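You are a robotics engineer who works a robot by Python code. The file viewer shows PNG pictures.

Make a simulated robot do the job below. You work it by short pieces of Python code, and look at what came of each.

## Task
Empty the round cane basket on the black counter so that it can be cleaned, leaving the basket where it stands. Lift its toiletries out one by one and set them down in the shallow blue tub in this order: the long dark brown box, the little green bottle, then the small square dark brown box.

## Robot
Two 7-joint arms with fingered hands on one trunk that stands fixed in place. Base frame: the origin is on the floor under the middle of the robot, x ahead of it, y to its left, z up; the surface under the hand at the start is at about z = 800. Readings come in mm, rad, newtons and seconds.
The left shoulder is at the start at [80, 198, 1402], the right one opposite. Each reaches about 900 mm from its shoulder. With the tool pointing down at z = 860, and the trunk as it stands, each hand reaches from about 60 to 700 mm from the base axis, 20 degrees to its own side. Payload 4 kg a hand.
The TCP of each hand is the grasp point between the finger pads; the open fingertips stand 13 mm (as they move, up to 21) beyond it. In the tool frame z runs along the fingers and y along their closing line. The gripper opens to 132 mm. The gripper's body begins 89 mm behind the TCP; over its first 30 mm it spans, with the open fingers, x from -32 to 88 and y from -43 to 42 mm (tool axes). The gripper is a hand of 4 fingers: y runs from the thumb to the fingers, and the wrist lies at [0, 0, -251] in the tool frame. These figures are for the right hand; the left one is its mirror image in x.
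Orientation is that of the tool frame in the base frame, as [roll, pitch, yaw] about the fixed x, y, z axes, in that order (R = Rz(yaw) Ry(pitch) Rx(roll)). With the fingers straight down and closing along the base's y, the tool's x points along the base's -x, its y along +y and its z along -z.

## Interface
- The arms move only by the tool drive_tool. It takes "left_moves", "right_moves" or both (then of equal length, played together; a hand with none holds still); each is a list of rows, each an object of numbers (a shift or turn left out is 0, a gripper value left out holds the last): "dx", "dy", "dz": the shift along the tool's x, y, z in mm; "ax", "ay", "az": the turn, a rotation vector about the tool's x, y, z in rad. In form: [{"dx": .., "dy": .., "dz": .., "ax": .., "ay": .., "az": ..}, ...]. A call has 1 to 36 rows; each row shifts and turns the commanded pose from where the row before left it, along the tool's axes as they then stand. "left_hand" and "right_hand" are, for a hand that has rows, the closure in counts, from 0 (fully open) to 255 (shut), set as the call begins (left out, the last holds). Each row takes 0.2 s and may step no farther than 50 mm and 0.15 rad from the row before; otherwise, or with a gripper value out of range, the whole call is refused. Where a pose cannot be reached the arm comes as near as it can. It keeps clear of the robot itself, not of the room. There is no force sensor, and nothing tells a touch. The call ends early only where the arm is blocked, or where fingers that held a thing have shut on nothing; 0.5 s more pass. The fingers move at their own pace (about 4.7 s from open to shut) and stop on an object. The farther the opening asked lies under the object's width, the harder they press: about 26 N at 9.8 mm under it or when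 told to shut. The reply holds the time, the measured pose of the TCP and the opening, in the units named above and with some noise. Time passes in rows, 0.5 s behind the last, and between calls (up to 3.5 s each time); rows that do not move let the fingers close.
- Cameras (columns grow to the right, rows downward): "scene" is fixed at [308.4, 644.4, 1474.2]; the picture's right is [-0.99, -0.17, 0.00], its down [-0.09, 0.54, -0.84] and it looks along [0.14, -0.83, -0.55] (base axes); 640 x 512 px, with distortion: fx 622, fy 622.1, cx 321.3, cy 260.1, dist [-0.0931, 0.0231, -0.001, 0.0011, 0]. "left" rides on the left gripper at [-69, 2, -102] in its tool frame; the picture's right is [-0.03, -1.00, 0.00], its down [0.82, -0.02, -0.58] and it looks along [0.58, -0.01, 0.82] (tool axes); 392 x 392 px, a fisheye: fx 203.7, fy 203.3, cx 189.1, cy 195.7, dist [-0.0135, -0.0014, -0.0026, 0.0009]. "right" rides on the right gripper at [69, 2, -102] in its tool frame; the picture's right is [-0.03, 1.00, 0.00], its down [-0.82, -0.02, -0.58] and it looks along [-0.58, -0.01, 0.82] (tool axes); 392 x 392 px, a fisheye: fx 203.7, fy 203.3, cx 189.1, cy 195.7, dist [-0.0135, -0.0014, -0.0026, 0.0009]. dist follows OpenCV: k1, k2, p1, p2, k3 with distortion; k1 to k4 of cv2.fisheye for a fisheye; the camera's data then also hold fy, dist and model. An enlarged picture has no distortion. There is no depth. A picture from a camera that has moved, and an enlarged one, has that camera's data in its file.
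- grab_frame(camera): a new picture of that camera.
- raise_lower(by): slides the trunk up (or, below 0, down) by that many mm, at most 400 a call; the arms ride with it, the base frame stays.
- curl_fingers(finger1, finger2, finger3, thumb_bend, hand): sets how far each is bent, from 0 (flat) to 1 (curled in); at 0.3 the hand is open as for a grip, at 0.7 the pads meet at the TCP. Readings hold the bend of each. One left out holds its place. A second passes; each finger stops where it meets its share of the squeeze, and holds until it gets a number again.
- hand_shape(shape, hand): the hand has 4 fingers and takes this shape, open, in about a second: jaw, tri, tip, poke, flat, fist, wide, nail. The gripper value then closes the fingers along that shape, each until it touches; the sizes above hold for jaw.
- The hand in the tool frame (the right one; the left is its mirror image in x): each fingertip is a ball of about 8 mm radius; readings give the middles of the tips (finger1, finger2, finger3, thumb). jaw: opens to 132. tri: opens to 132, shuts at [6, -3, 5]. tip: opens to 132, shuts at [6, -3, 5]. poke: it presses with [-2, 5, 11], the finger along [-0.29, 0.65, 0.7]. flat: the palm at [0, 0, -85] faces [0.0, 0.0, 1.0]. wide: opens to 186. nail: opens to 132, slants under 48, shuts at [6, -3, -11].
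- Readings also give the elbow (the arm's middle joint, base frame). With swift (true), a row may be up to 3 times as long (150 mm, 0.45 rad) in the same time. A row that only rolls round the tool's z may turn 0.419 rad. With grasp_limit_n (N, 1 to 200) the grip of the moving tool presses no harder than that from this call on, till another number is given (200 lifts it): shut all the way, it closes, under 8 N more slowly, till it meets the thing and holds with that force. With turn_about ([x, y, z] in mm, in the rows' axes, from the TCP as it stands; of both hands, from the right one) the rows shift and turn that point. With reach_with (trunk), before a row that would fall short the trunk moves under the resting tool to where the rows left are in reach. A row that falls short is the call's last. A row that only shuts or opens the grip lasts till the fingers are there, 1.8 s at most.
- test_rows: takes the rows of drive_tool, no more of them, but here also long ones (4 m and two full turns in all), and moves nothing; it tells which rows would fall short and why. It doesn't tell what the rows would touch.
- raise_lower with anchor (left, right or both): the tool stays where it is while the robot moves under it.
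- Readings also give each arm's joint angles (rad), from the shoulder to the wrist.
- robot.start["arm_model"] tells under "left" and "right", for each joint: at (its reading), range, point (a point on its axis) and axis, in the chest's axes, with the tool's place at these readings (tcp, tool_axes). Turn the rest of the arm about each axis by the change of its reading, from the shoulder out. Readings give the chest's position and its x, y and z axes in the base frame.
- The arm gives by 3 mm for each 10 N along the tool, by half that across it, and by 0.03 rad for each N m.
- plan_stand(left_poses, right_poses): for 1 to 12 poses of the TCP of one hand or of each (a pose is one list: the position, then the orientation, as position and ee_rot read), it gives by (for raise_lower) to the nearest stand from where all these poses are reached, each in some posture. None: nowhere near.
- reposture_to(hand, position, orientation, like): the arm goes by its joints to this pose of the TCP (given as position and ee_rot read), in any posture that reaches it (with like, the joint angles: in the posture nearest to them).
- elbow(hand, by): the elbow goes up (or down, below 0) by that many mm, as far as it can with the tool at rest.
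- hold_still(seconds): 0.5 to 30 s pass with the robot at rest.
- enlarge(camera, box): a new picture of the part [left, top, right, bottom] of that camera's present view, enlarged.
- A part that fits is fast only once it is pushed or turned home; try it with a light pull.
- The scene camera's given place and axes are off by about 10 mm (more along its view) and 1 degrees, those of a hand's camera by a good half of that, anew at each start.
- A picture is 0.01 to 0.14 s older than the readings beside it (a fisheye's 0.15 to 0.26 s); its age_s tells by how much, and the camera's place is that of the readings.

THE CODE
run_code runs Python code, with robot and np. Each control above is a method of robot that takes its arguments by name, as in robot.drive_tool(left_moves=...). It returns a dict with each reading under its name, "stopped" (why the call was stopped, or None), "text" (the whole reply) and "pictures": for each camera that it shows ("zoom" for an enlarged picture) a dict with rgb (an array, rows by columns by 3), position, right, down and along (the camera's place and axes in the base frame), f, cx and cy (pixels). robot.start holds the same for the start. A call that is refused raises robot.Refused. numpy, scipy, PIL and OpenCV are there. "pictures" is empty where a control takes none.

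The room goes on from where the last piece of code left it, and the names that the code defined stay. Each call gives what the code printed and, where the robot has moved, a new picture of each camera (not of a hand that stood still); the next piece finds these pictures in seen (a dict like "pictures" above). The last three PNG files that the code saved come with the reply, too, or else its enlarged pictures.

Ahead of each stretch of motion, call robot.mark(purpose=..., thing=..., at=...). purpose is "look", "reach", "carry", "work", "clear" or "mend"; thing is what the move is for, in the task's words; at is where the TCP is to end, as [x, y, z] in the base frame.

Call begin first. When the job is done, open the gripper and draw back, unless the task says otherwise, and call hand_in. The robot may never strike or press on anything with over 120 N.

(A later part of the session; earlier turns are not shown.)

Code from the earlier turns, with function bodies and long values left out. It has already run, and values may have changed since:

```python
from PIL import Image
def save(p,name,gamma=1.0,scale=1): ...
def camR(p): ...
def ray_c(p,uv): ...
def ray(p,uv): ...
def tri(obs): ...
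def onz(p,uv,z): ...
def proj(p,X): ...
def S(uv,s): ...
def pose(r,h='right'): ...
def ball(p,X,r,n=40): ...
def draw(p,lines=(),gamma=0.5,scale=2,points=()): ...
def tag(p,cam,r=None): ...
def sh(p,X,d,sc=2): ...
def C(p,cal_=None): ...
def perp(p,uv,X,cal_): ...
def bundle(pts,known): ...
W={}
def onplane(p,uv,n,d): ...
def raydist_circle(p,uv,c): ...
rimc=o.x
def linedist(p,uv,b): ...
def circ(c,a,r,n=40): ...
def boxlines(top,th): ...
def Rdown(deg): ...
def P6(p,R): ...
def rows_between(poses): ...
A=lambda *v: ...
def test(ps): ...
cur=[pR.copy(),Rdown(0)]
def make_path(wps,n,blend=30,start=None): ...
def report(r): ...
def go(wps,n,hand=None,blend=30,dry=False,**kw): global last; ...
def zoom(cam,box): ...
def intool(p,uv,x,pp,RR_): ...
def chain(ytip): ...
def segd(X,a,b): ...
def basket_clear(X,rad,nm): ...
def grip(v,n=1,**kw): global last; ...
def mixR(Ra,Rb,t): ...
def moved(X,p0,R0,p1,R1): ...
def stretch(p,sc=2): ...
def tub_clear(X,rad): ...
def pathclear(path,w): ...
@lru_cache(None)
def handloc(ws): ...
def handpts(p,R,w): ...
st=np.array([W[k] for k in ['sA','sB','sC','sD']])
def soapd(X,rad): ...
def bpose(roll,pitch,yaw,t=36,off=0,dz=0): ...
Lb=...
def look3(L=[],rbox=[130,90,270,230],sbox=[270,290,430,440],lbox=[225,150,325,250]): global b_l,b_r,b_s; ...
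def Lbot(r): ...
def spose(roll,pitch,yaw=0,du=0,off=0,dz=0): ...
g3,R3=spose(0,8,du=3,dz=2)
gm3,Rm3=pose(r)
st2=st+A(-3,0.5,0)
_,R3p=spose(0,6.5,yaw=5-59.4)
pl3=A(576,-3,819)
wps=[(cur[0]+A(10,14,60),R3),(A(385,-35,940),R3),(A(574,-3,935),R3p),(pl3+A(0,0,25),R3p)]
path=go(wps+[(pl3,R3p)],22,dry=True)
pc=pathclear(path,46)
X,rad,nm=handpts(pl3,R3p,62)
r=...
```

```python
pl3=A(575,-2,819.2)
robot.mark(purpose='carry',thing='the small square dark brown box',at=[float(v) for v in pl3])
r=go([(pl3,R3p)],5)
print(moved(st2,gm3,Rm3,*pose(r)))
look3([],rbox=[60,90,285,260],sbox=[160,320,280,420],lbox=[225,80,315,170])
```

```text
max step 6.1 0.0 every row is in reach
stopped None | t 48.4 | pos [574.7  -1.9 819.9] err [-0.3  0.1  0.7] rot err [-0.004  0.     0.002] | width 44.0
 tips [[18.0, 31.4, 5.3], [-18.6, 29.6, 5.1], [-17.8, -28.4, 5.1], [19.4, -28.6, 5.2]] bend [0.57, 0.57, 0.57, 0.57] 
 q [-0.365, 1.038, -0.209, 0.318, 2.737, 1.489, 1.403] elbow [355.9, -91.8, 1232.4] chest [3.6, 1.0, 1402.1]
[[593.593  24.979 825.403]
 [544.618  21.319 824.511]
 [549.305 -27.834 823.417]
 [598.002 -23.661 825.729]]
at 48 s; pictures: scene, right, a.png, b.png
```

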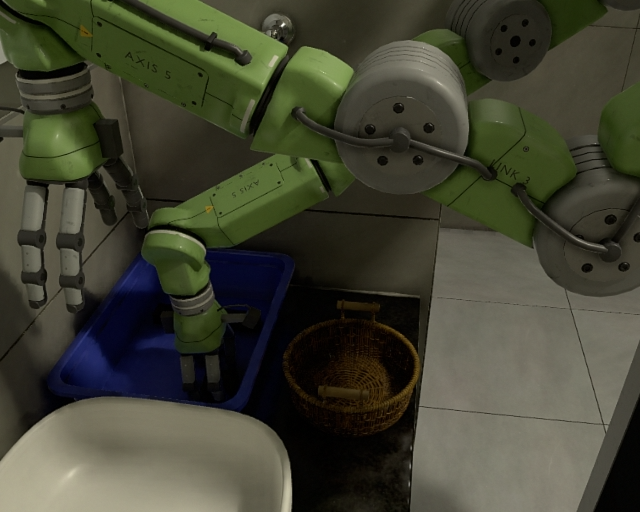

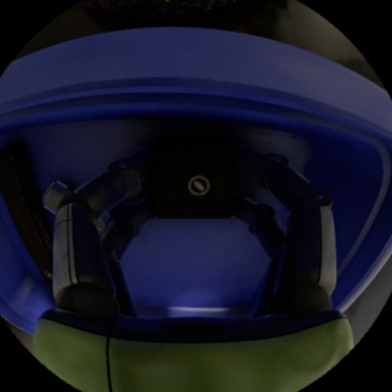

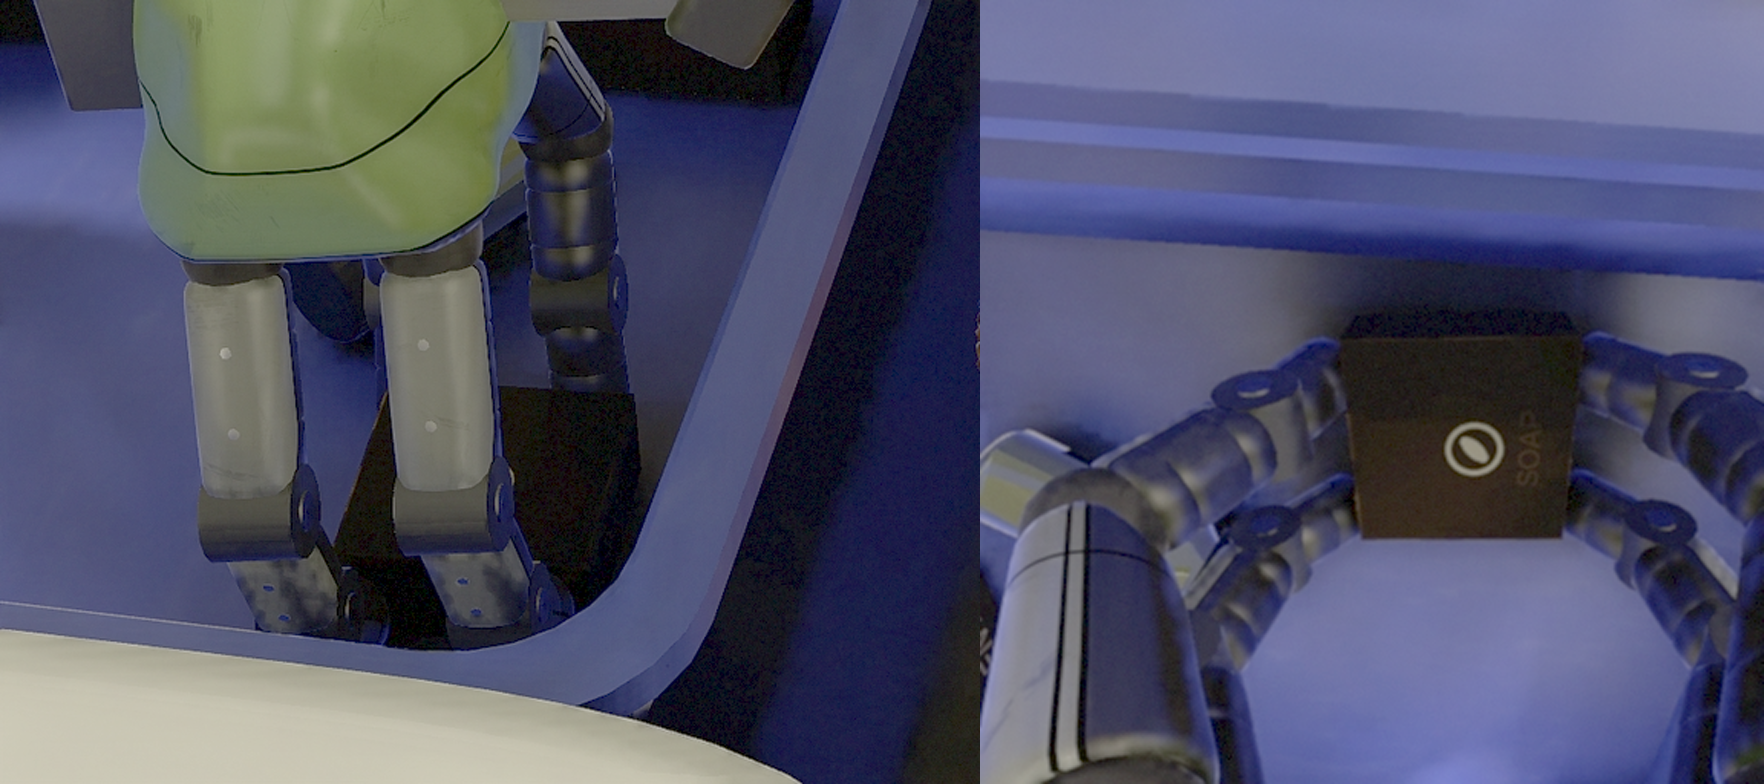

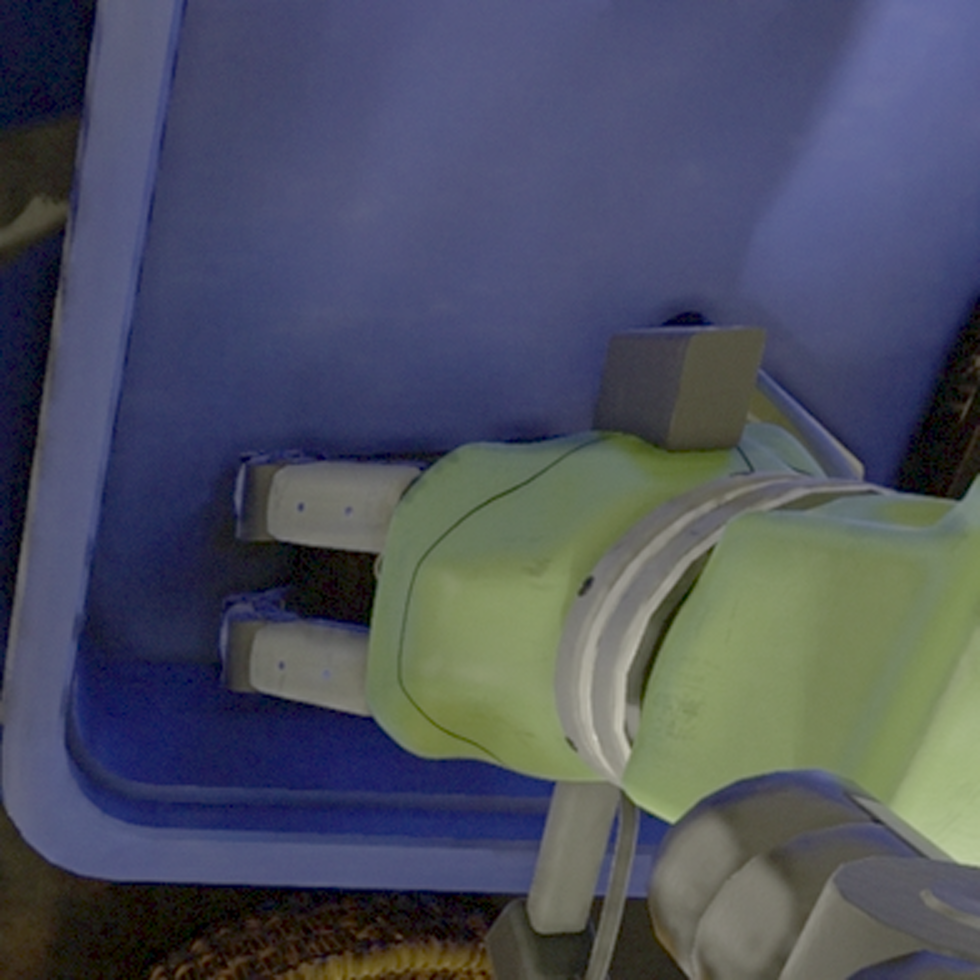

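```python
fin=A(490,-90,1020)
wps=[(A(574,-2,920),R3p),(fin,Rdown(0))]
path=go(wps,12,dry=True);print(pathclear(path,132))
robot.mark(purpose='clear',thing='the small square dark brown box',at=[float(v) for v in fin])
r=grip(140,n=2)
r=go(wps,12,hand=0)
if r['stopped']: cur[0],cur[1]=pose(r)
e1=zoom('scene',[40,230,440,450]);e2=zoom('scene',[270,290,430,450]);e3=zoom('left',[220,50,360,240])
save(e1,'a.png',0.5,2)
Image.fromarray(np.hstack([draw(C(e2),[circ(rimc[:3],[0,0,1],rimc[3])],scale=1.53125,points=[W[k] for k in ('h1a','h1b','h2a','h2b')]),draw(C(e3),[])])).save('b.png')
```

```text
max step 26.9 0.024 every row is in reach
{'rim': (61.0, 'cam'), 'wall': (71.1, 'cam'), 'handle': (108.6, 'cam'), 'tub': (15.9, '')}
stopped None | t 49.8 | pos [575.9  -1.2 821. ] err [0.9 0.8 1.8] rot err [-0.003 -0.01   0.002] | width 61.1
 tips [[17.8, 38.3, 5.3], [-18.0, 39.7, 4.5], [-17.6, -39.2, 5.2], [19.4, -38.1, 5.5]] bend [0.52, 0.51, 0.51, 0.52] 
 q [-0.365, 1.037, -0.208, 0.321, 2.738, 1.484, 1.408] elbow [353.9, -92.0, 1231.1] chest [3.4, 1.1, 1402.0]
max step 26.9 0.024 every row is in reach
stopped None | t 53.4 | pos [ 486.1  -88.  1019.9] err [-3.9  2.  -0.1] rot err [0.001 0.001 0.001] | width 131.8
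 tips [[18.0, 74.3, 4.5], [-18.2, 73.4, 4.7], [-18.4, -74.8, 5.1], [19.7, -74.3, 4.7]] bend [0.3, 0.3, 0.3, 0.3] 
 q [-0.264, -0.129, 1.028, 1.168, 1.827, 2.878, 0.52] elbow [207.6, -164.1, 1160.4] chest [3.5, 0.6, 1402.0]
at 53 s; pictures: scene, right, a.png, b.png
```

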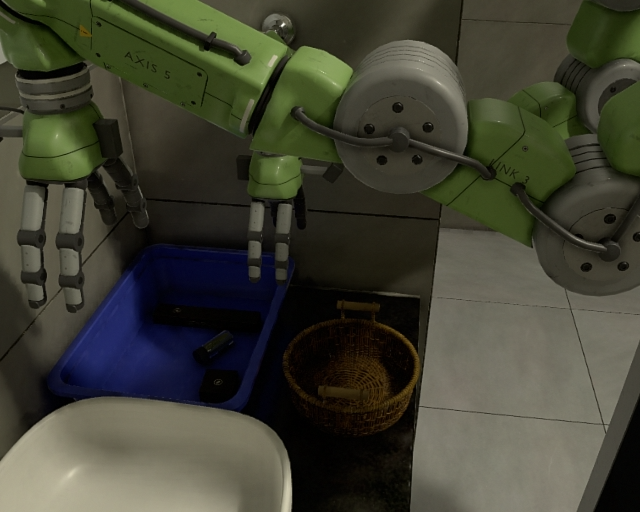

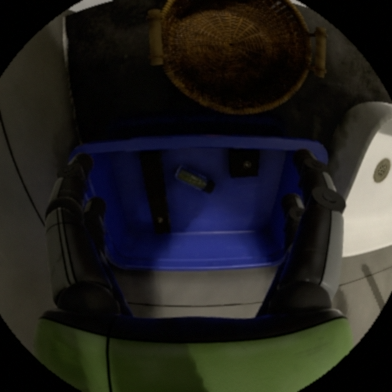

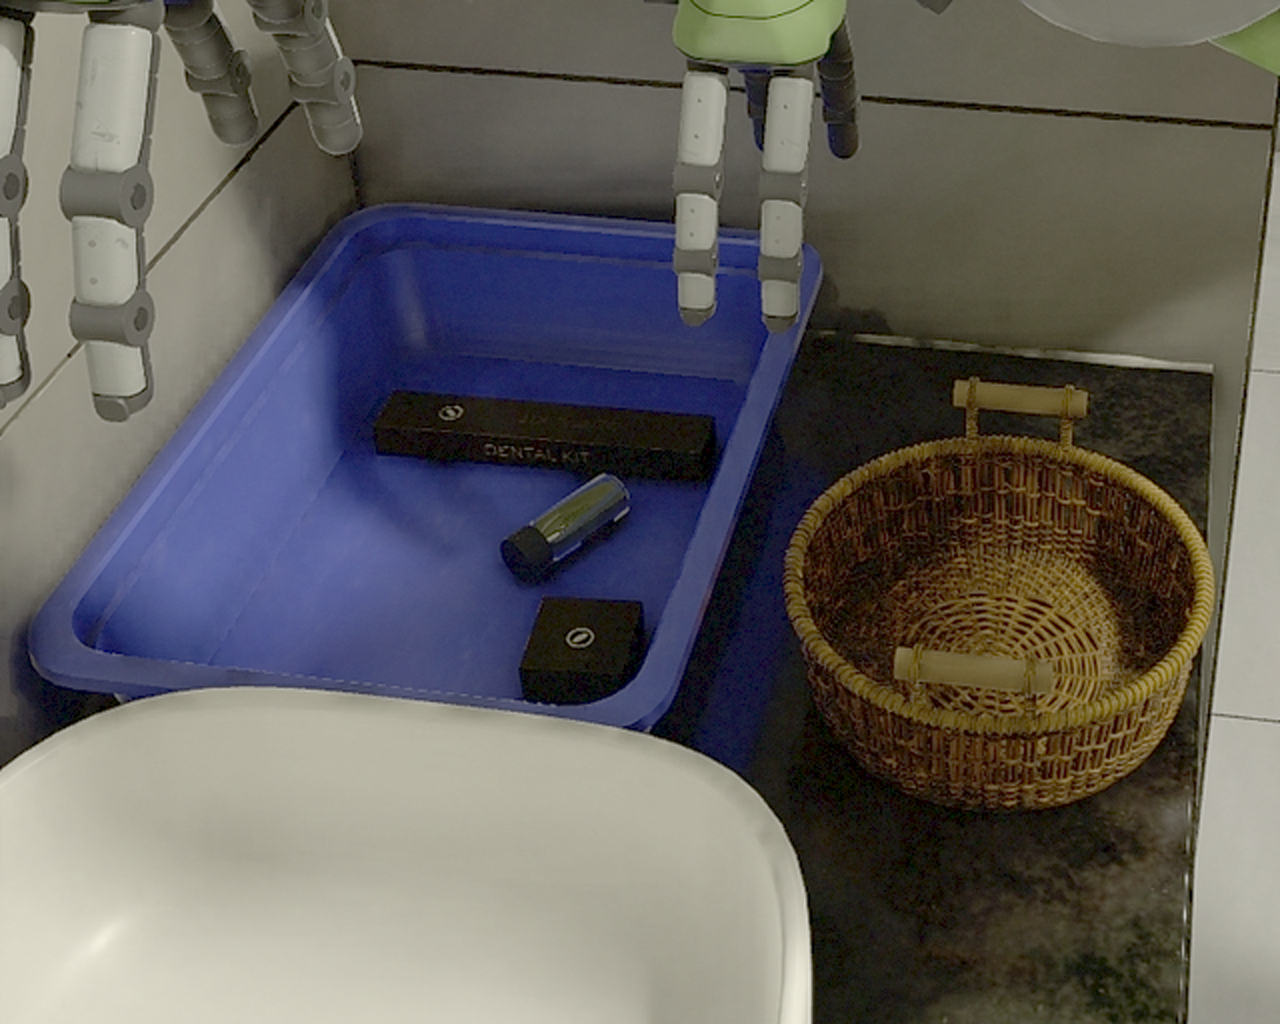

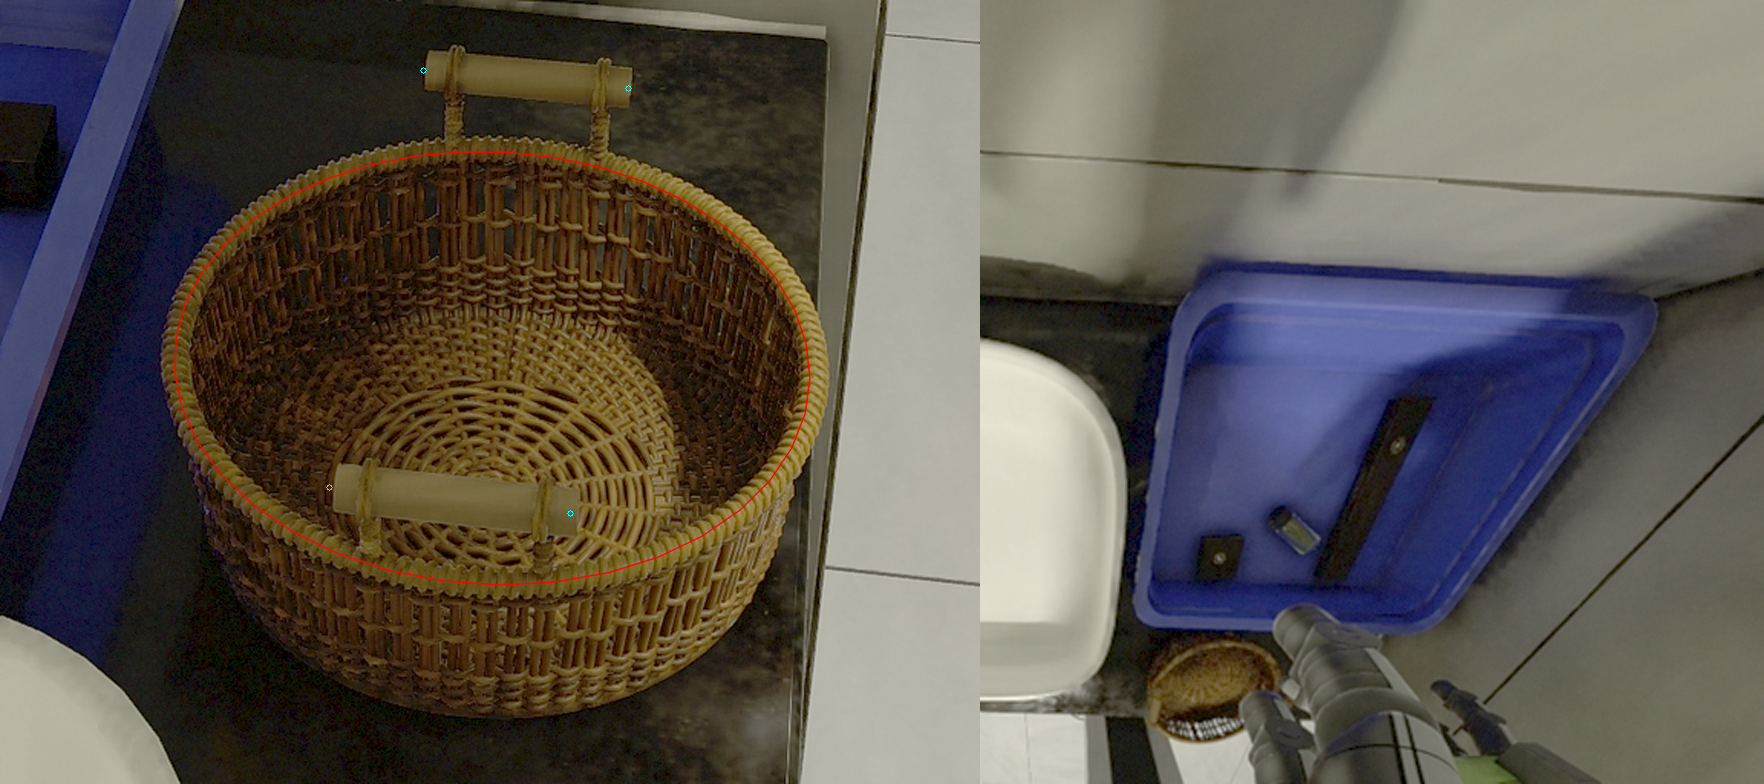

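Request:
hand_in()

```text
Handed in.
```

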